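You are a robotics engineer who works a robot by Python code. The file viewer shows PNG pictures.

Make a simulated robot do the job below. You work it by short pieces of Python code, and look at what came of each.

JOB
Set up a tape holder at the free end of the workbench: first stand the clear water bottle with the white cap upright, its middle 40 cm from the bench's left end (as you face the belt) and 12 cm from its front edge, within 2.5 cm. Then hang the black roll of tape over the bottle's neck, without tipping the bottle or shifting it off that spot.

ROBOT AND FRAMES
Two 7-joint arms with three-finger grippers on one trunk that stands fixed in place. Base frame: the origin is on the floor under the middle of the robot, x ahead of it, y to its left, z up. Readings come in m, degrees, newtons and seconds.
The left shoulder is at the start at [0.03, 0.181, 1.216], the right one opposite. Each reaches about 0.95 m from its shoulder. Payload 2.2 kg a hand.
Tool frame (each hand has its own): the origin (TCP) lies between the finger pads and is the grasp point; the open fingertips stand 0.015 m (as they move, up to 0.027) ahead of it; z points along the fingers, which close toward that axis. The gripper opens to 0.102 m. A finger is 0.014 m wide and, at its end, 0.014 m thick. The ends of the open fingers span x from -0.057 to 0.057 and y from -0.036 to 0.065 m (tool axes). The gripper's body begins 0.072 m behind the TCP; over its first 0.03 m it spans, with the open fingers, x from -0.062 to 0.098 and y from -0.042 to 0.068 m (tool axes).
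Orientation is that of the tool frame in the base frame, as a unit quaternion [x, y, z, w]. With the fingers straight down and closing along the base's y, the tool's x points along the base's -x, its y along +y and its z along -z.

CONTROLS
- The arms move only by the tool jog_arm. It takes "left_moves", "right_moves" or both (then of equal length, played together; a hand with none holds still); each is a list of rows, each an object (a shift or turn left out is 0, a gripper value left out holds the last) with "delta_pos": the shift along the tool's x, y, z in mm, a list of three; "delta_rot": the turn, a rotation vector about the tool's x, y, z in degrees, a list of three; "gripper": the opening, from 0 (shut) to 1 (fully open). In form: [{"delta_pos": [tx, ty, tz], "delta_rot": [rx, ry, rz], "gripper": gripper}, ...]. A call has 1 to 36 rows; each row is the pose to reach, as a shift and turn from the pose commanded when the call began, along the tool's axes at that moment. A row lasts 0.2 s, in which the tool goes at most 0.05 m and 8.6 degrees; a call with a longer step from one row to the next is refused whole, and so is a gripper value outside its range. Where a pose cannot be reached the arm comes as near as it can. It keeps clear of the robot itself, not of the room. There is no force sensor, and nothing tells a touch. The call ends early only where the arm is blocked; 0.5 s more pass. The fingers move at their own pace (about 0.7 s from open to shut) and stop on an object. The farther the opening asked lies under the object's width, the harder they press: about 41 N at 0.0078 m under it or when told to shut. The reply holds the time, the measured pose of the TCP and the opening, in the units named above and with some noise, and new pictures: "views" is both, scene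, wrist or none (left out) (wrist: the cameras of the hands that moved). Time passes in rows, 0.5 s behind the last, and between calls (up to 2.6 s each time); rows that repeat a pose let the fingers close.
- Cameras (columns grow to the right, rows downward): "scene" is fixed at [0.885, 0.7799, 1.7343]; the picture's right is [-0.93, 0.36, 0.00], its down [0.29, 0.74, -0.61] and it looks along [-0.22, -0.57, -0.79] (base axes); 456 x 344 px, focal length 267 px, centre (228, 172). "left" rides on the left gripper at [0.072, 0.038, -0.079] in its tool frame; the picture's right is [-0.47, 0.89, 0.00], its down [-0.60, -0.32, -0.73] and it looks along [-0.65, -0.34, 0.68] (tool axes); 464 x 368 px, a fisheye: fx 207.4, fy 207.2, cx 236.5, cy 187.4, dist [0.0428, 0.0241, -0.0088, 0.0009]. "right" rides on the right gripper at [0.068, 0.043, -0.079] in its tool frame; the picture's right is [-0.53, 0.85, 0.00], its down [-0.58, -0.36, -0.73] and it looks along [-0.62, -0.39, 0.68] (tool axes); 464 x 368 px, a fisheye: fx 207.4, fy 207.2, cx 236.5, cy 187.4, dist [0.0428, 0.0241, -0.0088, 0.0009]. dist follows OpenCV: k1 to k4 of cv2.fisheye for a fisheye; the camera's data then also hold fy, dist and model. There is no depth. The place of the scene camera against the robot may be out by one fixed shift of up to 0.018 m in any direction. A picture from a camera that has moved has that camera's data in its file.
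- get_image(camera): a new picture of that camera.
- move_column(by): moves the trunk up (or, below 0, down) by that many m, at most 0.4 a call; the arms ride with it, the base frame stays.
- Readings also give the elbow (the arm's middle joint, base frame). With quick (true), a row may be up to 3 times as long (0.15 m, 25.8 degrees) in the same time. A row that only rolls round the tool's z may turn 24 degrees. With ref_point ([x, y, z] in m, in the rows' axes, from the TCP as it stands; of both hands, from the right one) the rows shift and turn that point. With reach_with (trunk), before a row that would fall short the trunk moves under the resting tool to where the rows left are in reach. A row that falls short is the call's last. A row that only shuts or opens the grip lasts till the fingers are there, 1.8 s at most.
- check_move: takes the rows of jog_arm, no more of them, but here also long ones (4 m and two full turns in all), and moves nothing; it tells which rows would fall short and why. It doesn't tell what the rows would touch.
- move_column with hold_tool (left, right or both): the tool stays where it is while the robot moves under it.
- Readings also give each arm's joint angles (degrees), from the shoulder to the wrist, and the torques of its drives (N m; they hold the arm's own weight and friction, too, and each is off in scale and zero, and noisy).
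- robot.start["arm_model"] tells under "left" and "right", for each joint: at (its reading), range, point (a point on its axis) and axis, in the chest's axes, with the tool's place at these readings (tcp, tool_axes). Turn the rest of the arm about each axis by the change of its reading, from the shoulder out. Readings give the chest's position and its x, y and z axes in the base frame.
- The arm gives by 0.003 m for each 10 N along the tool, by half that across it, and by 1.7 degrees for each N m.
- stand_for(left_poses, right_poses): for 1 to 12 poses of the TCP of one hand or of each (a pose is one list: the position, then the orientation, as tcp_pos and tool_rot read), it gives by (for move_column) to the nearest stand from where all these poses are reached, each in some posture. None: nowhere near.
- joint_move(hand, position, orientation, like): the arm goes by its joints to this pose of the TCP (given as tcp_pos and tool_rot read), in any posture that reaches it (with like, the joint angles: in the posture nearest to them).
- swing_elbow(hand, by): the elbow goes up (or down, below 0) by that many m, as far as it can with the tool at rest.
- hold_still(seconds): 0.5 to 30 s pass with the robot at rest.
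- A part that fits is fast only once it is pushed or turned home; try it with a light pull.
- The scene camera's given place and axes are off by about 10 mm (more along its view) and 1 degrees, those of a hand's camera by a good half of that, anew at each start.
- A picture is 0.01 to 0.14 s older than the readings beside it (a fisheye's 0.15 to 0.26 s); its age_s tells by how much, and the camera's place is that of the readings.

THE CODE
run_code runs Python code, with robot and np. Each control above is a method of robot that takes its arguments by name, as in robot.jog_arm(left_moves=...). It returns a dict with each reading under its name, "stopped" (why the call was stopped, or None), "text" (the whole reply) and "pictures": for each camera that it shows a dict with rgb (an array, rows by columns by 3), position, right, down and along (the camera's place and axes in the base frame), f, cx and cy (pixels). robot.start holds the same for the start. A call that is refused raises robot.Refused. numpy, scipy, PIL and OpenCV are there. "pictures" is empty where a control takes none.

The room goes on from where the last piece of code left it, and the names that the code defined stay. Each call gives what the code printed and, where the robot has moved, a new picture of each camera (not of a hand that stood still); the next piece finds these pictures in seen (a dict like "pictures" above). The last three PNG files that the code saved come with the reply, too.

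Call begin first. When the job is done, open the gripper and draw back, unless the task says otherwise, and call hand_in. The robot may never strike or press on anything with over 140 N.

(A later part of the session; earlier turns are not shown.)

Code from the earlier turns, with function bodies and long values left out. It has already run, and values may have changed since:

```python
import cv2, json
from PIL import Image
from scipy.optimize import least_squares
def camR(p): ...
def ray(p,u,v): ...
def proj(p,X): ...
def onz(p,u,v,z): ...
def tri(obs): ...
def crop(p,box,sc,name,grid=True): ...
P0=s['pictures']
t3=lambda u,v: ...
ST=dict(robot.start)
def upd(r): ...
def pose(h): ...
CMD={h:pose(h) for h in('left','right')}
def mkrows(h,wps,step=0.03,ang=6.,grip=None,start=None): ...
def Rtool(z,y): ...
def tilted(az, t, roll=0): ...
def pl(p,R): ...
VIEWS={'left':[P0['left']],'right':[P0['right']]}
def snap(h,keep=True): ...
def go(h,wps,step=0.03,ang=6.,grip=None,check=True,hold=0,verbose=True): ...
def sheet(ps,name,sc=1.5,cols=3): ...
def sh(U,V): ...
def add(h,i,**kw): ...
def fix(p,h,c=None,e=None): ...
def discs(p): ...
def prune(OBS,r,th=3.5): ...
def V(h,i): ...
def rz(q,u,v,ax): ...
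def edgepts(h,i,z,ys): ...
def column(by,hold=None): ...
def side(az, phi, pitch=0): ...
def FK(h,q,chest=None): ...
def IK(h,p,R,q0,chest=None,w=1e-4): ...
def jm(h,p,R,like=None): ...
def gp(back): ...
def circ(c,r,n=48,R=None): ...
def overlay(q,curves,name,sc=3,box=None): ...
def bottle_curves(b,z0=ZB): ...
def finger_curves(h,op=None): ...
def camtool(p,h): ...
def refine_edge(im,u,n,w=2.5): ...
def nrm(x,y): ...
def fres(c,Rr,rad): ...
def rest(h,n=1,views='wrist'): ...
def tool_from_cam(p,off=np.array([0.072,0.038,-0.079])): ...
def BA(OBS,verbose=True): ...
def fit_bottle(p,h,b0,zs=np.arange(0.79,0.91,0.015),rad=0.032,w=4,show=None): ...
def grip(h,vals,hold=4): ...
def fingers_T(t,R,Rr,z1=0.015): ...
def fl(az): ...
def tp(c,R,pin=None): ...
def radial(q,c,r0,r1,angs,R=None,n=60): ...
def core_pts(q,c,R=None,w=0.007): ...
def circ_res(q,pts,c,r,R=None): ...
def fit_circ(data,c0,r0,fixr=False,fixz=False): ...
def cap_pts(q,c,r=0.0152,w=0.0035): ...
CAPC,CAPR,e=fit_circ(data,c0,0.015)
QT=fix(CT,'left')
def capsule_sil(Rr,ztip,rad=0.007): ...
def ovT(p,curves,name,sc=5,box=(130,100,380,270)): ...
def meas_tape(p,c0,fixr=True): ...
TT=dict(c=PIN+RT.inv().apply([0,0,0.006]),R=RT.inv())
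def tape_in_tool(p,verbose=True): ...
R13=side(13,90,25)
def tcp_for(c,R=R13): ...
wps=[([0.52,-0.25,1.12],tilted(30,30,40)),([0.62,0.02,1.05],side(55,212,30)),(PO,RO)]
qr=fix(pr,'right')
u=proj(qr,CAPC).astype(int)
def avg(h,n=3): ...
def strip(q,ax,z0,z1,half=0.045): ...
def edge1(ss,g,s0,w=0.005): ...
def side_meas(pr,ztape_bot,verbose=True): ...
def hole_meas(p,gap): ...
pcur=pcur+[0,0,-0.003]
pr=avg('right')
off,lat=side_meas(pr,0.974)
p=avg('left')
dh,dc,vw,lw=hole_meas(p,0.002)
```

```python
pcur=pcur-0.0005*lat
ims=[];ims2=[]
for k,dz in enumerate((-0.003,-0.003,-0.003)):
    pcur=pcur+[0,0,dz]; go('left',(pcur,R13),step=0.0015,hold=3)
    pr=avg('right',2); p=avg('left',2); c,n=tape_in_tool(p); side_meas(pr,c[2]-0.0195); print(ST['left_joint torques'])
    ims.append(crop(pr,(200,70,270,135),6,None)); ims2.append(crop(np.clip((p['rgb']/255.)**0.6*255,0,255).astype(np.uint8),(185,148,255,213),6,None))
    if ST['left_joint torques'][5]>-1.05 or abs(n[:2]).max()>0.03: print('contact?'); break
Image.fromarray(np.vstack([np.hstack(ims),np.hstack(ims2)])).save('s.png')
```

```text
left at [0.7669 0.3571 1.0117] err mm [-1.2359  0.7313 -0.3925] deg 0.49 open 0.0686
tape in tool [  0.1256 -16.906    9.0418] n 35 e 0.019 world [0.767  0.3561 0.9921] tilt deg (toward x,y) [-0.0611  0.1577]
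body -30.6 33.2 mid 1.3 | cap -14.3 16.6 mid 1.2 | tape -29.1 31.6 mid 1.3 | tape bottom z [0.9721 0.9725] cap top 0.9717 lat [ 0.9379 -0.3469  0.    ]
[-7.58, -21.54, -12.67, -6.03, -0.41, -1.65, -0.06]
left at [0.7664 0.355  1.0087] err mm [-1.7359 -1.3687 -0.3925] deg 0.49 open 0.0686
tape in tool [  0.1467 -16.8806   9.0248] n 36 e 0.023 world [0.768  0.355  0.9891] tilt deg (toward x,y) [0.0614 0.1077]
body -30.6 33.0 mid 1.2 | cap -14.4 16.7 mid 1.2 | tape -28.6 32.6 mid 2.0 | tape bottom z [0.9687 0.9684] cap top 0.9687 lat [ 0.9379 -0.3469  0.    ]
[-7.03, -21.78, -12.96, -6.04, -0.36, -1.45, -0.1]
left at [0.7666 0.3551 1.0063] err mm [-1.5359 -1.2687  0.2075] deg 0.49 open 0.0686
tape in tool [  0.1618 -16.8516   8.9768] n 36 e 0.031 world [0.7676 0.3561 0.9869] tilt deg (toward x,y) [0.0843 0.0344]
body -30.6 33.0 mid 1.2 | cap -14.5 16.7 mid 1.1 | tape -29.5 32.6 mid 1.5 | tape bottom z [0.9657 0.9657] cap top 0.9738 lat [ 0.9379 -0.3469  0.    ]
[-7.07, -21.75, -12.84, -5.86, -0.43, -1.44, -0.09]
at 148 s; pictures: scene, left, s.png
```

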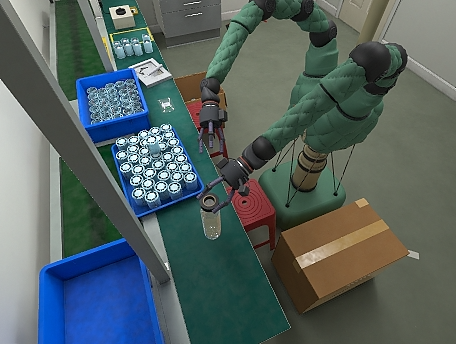

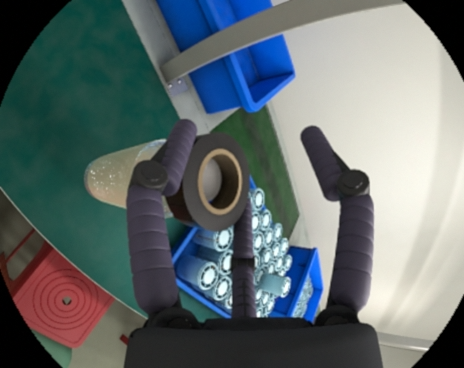

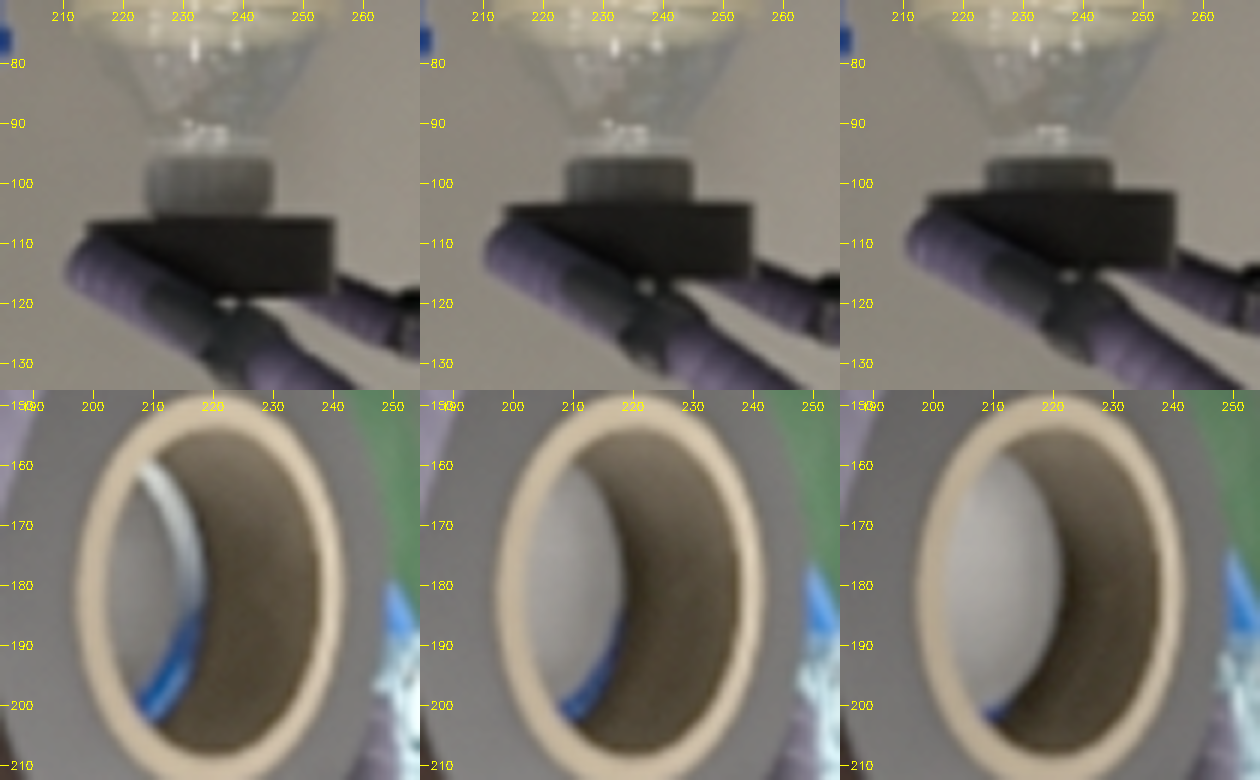

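```python
pcur=pcur+0.0011*lw*[1,1,0]-0.0008*lat
def down(steps):
    global pcur
    ims=[];ims2=[]
    for dz in steps:
        pcur=pcur+[0,0,dz]; go('left',(pcur,R13),step=0.0015,hold=3)
        pr=avg('right',2); p=avg('left',2); c,n=tape_in_tool(p); side_meas(pr,c[2]-0.0205); print(ST['left_joint torques'])
        ims.append(crop(pr,(200,60,270,125),6,None)); ims2.append(crop(np.clip((p['rgb']/255.)**0.6*255,0,255).astype(np.uint8),(185,148,255,213),6,None))
        if ST['left_joint torques'][5]>-1.1 or abs(n[:2]).max()>0.03: print('contact?'); break
    Image.fromarray(np.vstack([np.hstack(ims),np.hstack(ims2)])).save('s.png')
down((-0.004,-0.004,-0.003))
```

```text
left at [0.7664 0.3572 1.0007] err mm [-1.6751 -0.3032 -1.3925] deg 0.49 open 0.0686
tape in tool [  0.2685 -16.9402   8.973 ] n 29 e 0.033 world [0.7667 0.3571 0.982 ] tilt deg (toward x,y) [-0.3448  0.4348]
body -30.7 33.2 mid 1.2 | cap -14.3 17.8 mid 1.8 | tape -29.5 30.8 mid 0.6 | tape bottom z [0.9611 0.9615] cap top 0.9741 lat [ 0.9379 -0.3469  0.    ]
[-7.46, -21.36, -12.73, -5.82, -0.27, -1.48, -0.1]
left at [0.7678 0.3568 0.9987] err mm [-0.2751 -0.7032  0.6075] deg 0.49 open 0.0686
tape in tool [  0.231  -16.9446   8.9897] n 23 e 0.026 world [0.7692 0.358  0.9779] tilt deg (toward x,y) [-0.2486  0.334 ]
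body -30.6 32.9 mid 1.2 | cap -16.3 17.8 mid 0.8 | tape -29.4 31.6 mid 1.1 | tape bottom z [0.9573 0.9574] cap top 0.9732 lat [ 0.9379 -0.3469  0.    ]
[-6.92, -21.35, -12.92, -6.19, -0.44, -1.53, 0.0]
left at [0.7679 0.3546 0.9958] err mm [-0.1751 -2.9032  0.7075] deg 0.49 open 0.0686
tape in tool [ -0.0535 -16.9314   9.3198] n 17 e 0.025 world [0.7689 0.3554 0.9756] tilt deg (toward x,y) [0.3559 0.0829]
body -30.8 32.9 mid 1.1 | cap -13.8 17.5 mid 1.9 | tape -29.1 32.4 mid 1.6 | tape bottom z [0.9502 0.9502] cap top 0.9706 lat [ 0.9379 -0.3469  0.    ]
[-7.7, -22.03, -12.98, -5.85, -0.29, -1.64, -0.14]
at 152 s; pictures: scene, left, s.png
```

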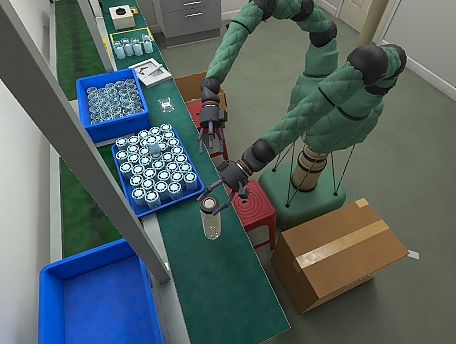

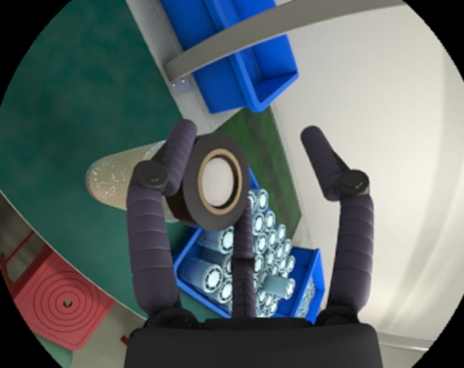

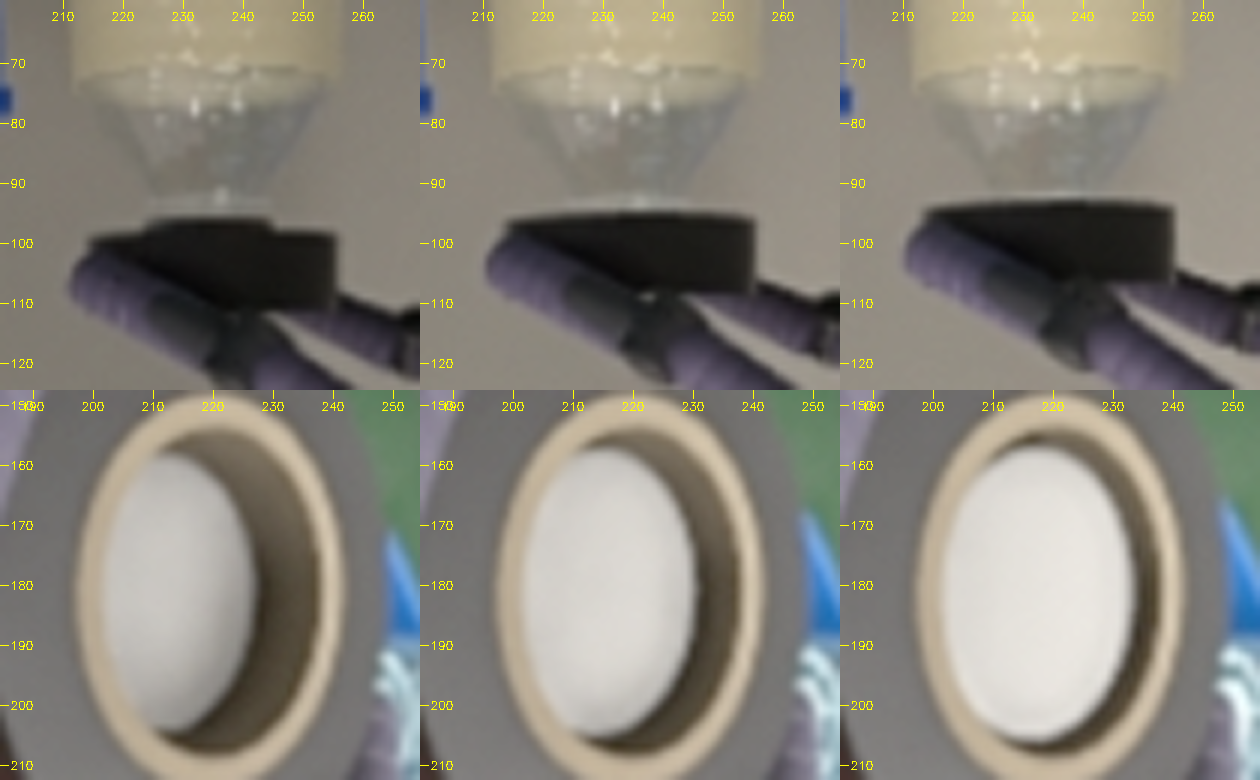

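```python
ims=[];ims2=[]
for k in range(5):
    pcur=pcur+[0,0,-0.002]; go('left',(pcur,R13),step=0.001,hold=3)
    pr=avg('right',2); p=avg('left',2); print(ST['left_joint torques'])
    ims.append(crop(pr,(200,55,270,125),4,None)); ims2.append(crop(p,(183,146,253,216),4,None))
    if ST['left_joint torques'][5]>-1.2 or ST['left_joint torques'][1]>-20.3: print('contact?'); break
Image.fromarray(np.vstack([np.hstack(ims),np.hstack(ims2)])).save('s.png')
```

```text
left at [0.7673 0.3568 0.9945] err mm [-0.7751 -0.7032  1.4075] deg 0.49 open 0.0686
[-7.28, -21.44, -13.0, -6.22, -0.33, -1.56, -0.09]
left at [0.7683 0.3565 0.9917] err mm [ 0.2249 -1.0032  0.6075] deg 0.46 open 0.0686
[-7.13, -21.65, -12.74, -5.87, -0.3, -1.57, -0.06]
left at [0.7654 0.3558 0.988 ] err mm [-2.6751 -1.7032 -1.0925] deg 0.53 open 0.0686
[-7.39, -21.63, -12.86, -6.07, -0.3, -1.53, -0.13]
left at [0.7665 0.356  0.9869] err mm [-1.5751 -1.5032 -0.1925] deg 0.53 open 0.0686
[-7.16, -21.52, -12.7, -6.05, -0.36, -1.48, -0.09]
left at [0.7676 0.3579 0.9859] err mm [-0.4751  0.3968  0.8075] deg 0.40 open 0.0686
[-6.93, -20.35, -11.78, -5.66, -0.28, -1.14, -0.05]
contact?
at 159 s; pictures: scene, left, s.png
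```

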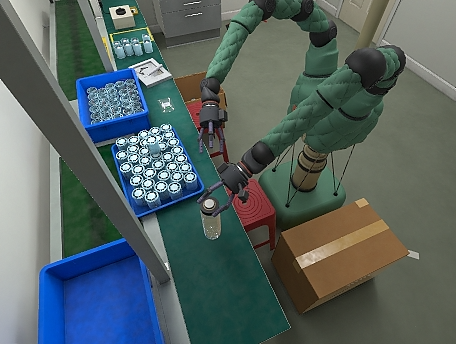

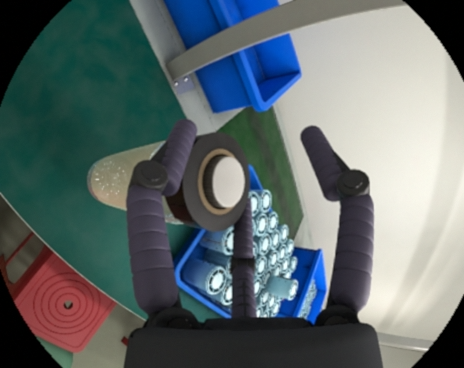

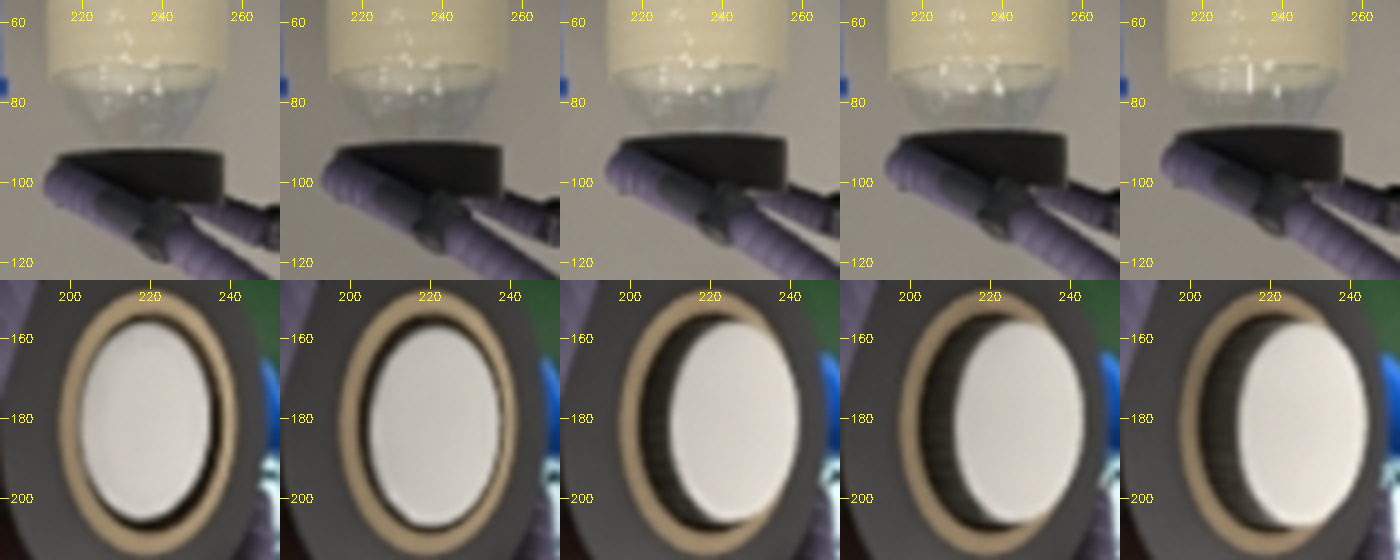

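```python
grip('left',[0.68,0.72,0.76,0.80,0.86,0.92,1.0],hold=4)
pr=avg('right',2); p=avg('left',2); print(ST['left_joint torques'])
Image.fromarray(np.hstack([crop(pr,(185,40,295,150),6,None),crop(p,(150,120,260,230),6,None)])).save('s.png')
```

```text
opening 0.0997 None [0.7672 0.3574 0.9854]
[-7.16, -21.02, -12.51, -5.71, -0.27, -1.42, -0.07]
at 162 s; pictures: scene, left, s.png
```

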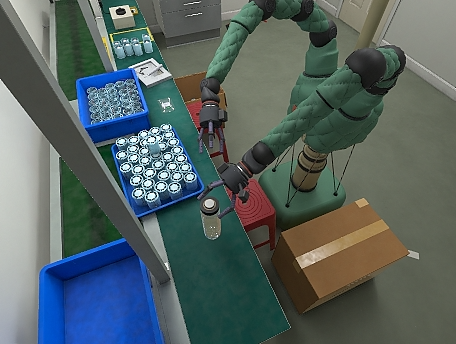

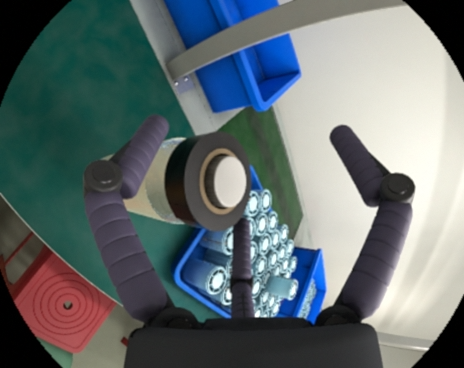

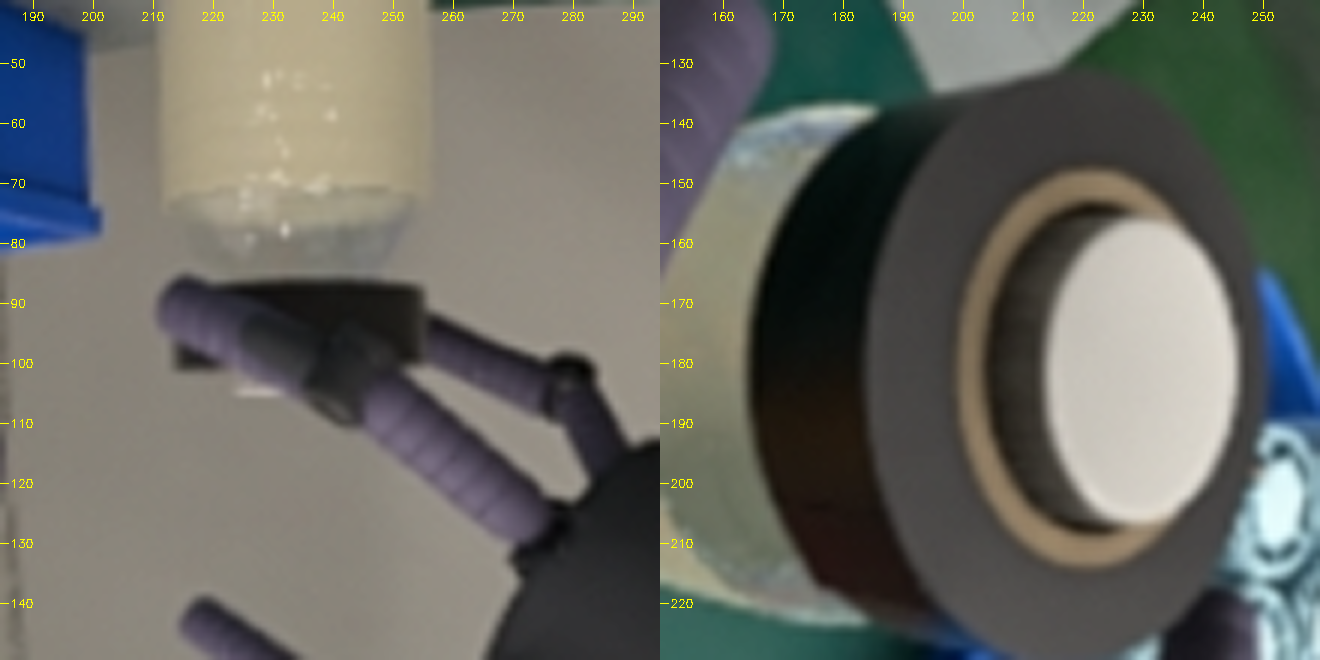

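```python
zt_=R13.apply([0,0,1])
go('left',(pcur-0.05*zt_,R13),step=0.008)
go('left',(pcur-0.11*zt_,R13),step=0.02,hold=2)
pr=avg('right',2); crop(pr,(185,20,295,130),7,'r.png')
go('right',[([0.62,0.02,1.05],side(55,212,30)),([0.52,-0.25,1.12],tilted(30,30,40))],step=0.035,ang=6,grip=1.0)
n=len(VIEWS['left'])
for P_,R in (([0.62,0.48,1.05],side(20,0+60,25)),([0.60,0.58,1.05],side(20,60,20)),([0.60,0.36,1.08],side(25,60,20))):
    if go('left',(P_,R),step=0.03,ang=5,hold=3): snap('left')
sheet(VIEWS['left'][n:],'l.png',1.5,2); print(n)
```

```text
left at [0.7225 0.3458 1.0064] err mm [-1.4212 -1.5094  0.1766] deg 0.52 open 0.0997
left at [0.6686 0.3356 1.0323] err mm [-2.3364  0.5231  0.7195] deg 0.49 open 0.0997
right at [ 0.5198 -0.2501  1.1221] err mm [-0.2 -0.1  2.1] deg 0.16 open 0.0995
left at [0.6194 0.4802 1.051 ] err mm [-0.6  0.2  1. ] deg 0.61 open 0.0997
left at [0.6019 0.5792 1.0499] err mm [ 1.9 -0.8 -0.1] deg 0.52 open 0.0997
left at [0.5995 0.3588 1.0819] err mm [-0.5 -1.2  1.9] deg 0.32 open 0.0997
38
at 175 s; pictures: scene, right, left, r.png, l.png
```

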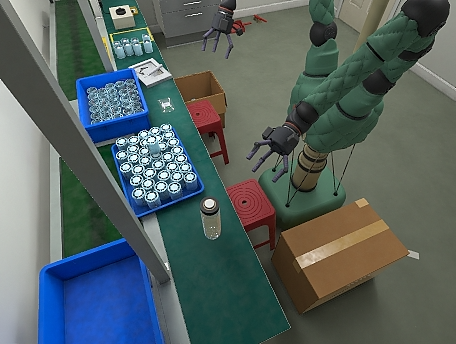

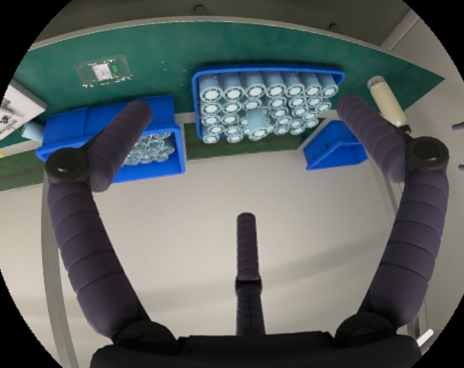

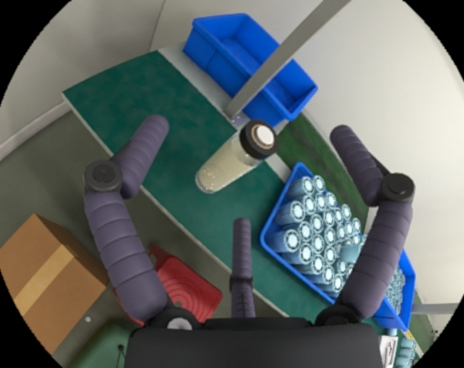

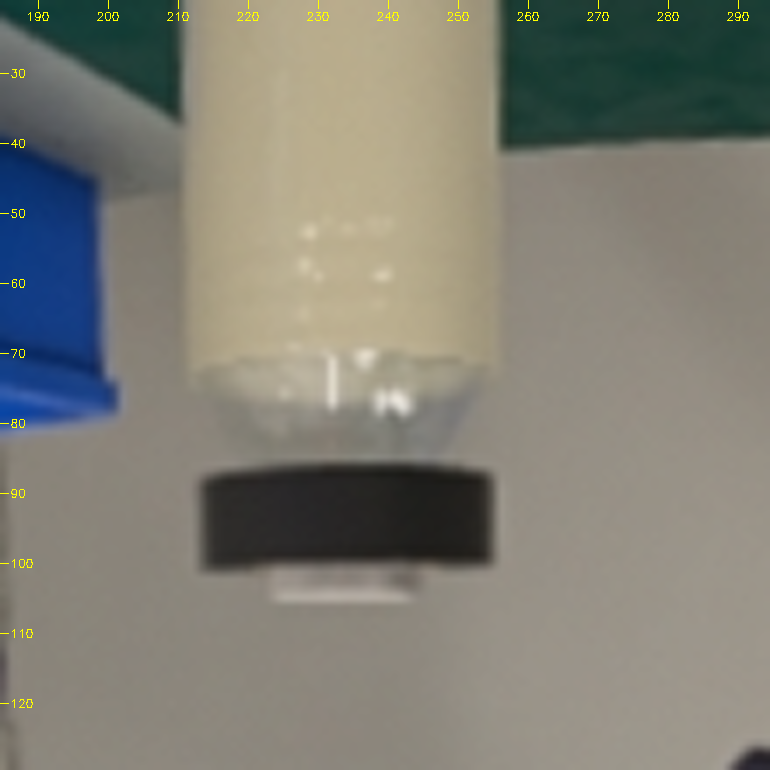

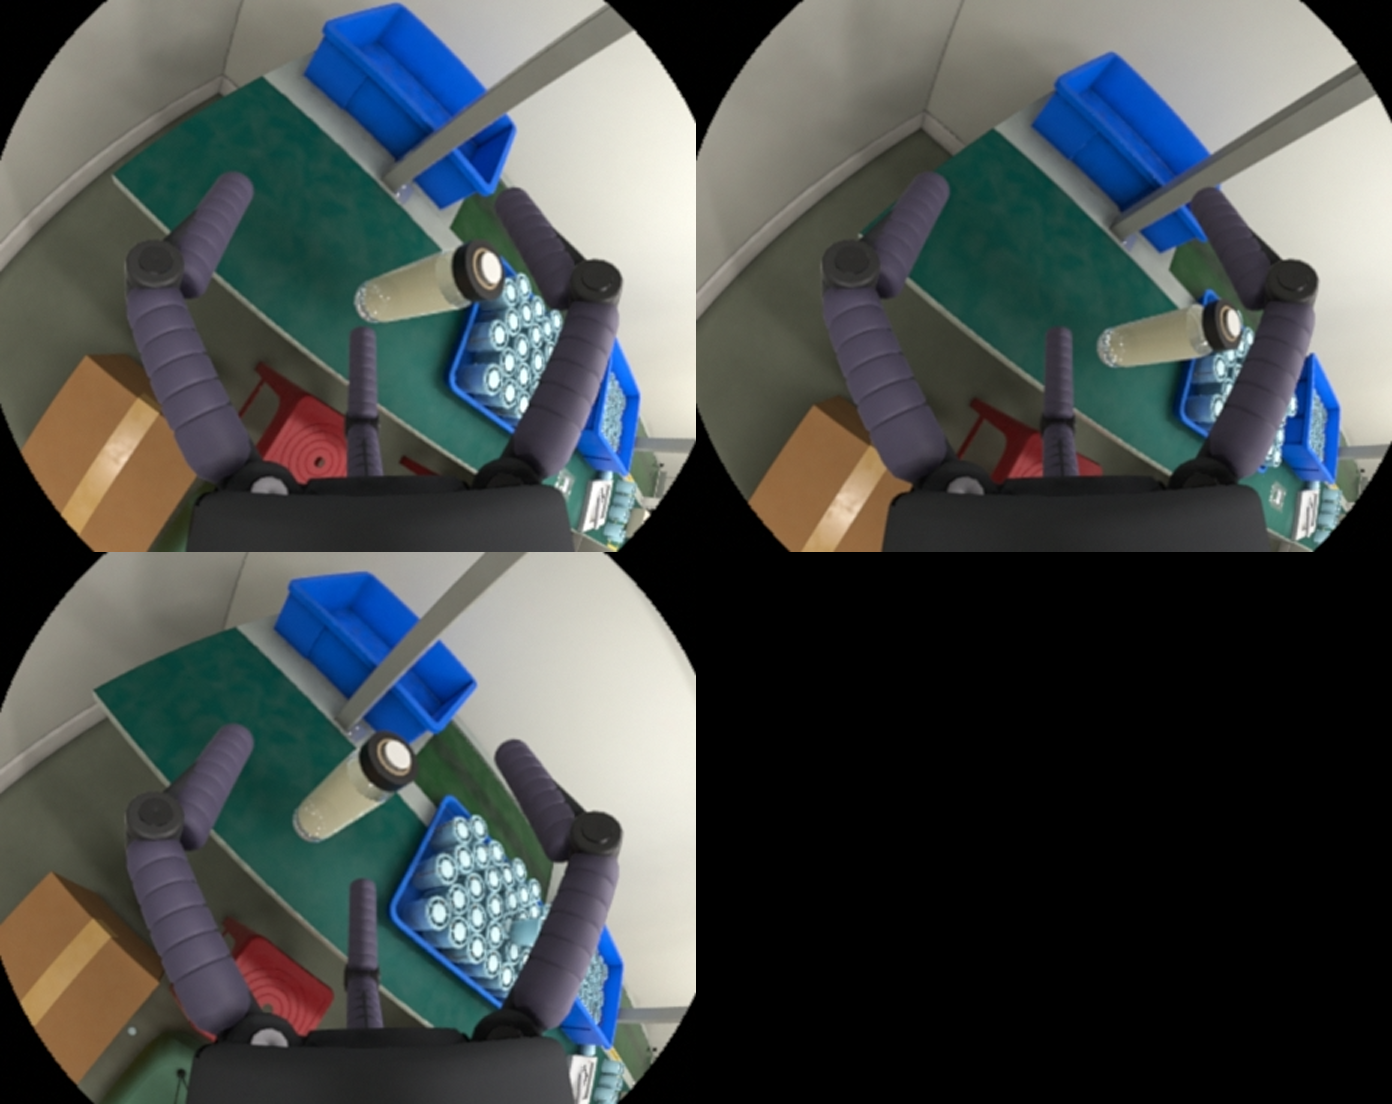

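```python
capf,e=tri([(V('left',38),*sh(488,269)),(V('left',39),*sh(1233,325)),(V('left',40),*sh(398,757))]); print('cap',capf,e)
for i,u,bl in ((38,sh(114,175),sh(263,77)),(39,sh(859,234),sh(994,129)),(40,sh(94,689),sh(237,627))):
    c=onz(V('left',i),*u,0.75); d=onz(V('left',i),*bl,0.75); print('corner',c,'back corner',d,'-> from left end %.3f, from front %.3f'%(c[1]-capf[1],capf[0]-c[0]), edgepts('left',i,0.75,[0.25,0.35,0.6]))
go('left',([0.52,0.34,1.12],side(20,60,20)))
upd(robot.hold_still(seconds=5))
ps=snap('scene',False)
a=P0['scene']['rgb']; b_=ps['rgb']
Image.fromarray(np.hstack([crop(a,(30,0,320,344),2.4,None,False),crop(b_,(30,0,320,344),2.4,None,False)])).save('cmp.png')
print(ST['left_opening'],ST['right_opening'],pose('left')[0],pose('right')[0])
```

```text
cap [0.7688 0.3549 0.9672] [0.0028344562447429997, 0.002006731095428156, 0.0010423613034855493]
corner [0.6528 0.7455 0.75  ] back corner [0.9518 0.7451 0.75  ] -> from left end 0.391, from front 0.116 [(0.25, np.float64(0.6535)), (0.35, np.float64(0.6525))]
corner [0.6492 0.7494 0.75  ] back corner [0.951  0.7478 0.75  ] -> from left end 0.394, from front 0.120 [(0.35, np.float64(0.651)), (0.6, np.float64(0.651))]
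corner [0.6537 0.7452 0.75  ] back corner [0.9539 0.7427 0.75  ] -> from left end 0.390, from front 0.115 [(0.25, np.float64(0.6515)), (0.35, np.float64(0.651)), (0.6, np.float64(0.652))]
left at [0.5182 0.3402 1.12  ] err mm [-1.8  0.2  0. ] deg 0.35 open 0.0997
0.0997 0.0995 [0.5178 0.3399 1.1201] [ 0.5199 -0.2493  1.122 ]
at 181 s; pictures: scene, left, cmp.png
```

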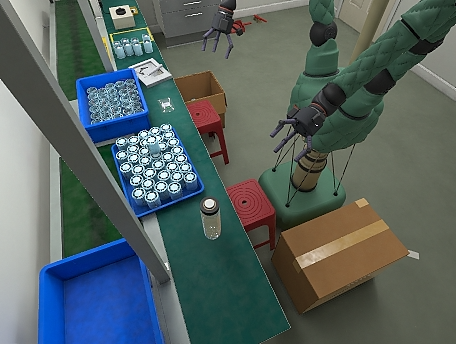

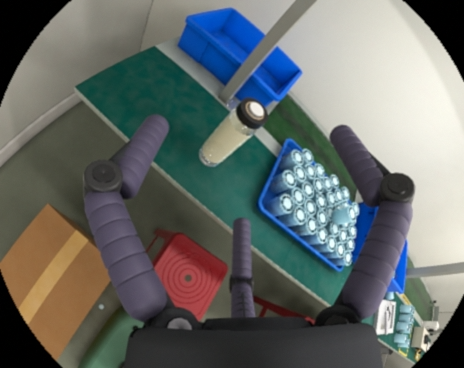

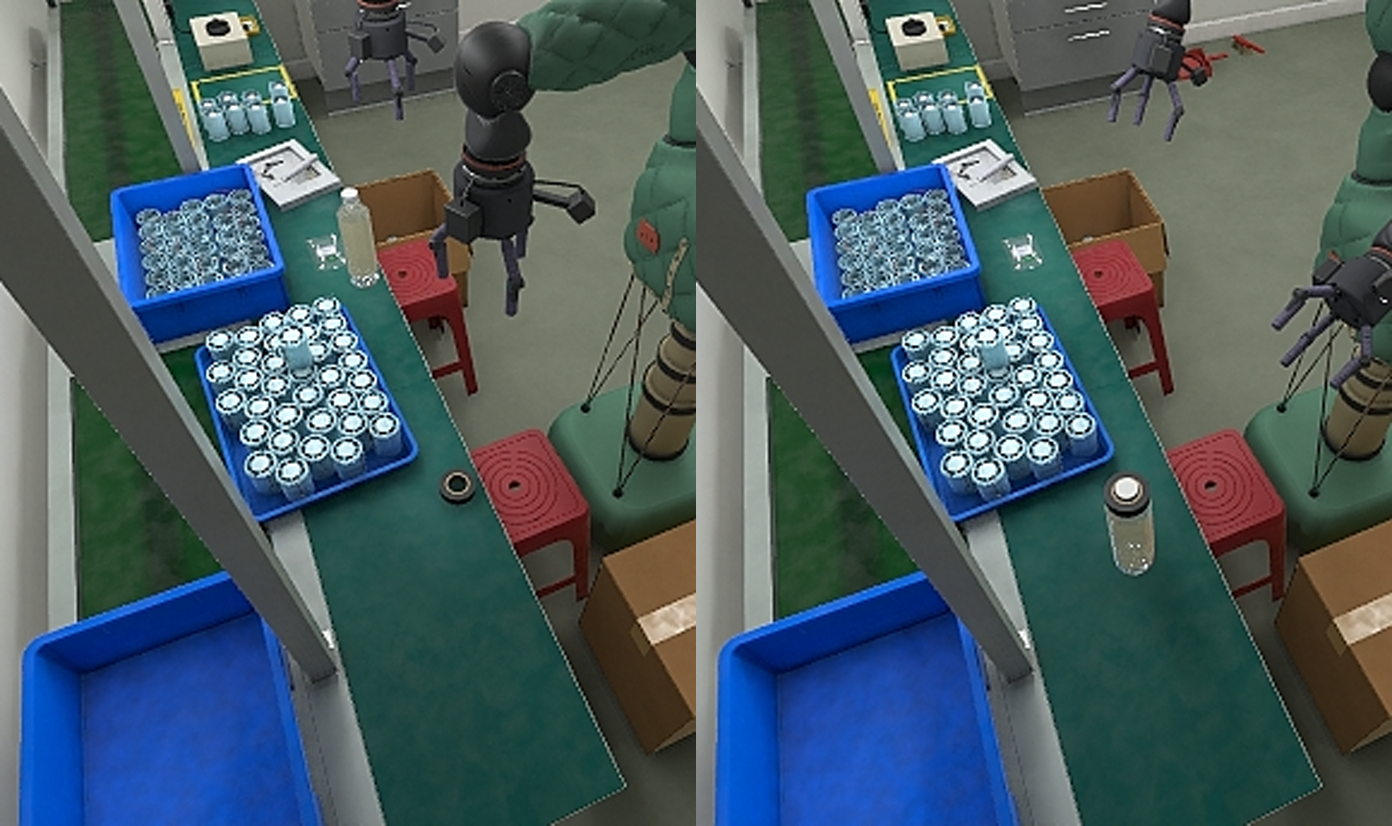

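Request:
hand_in()

```text
Handed in.
```

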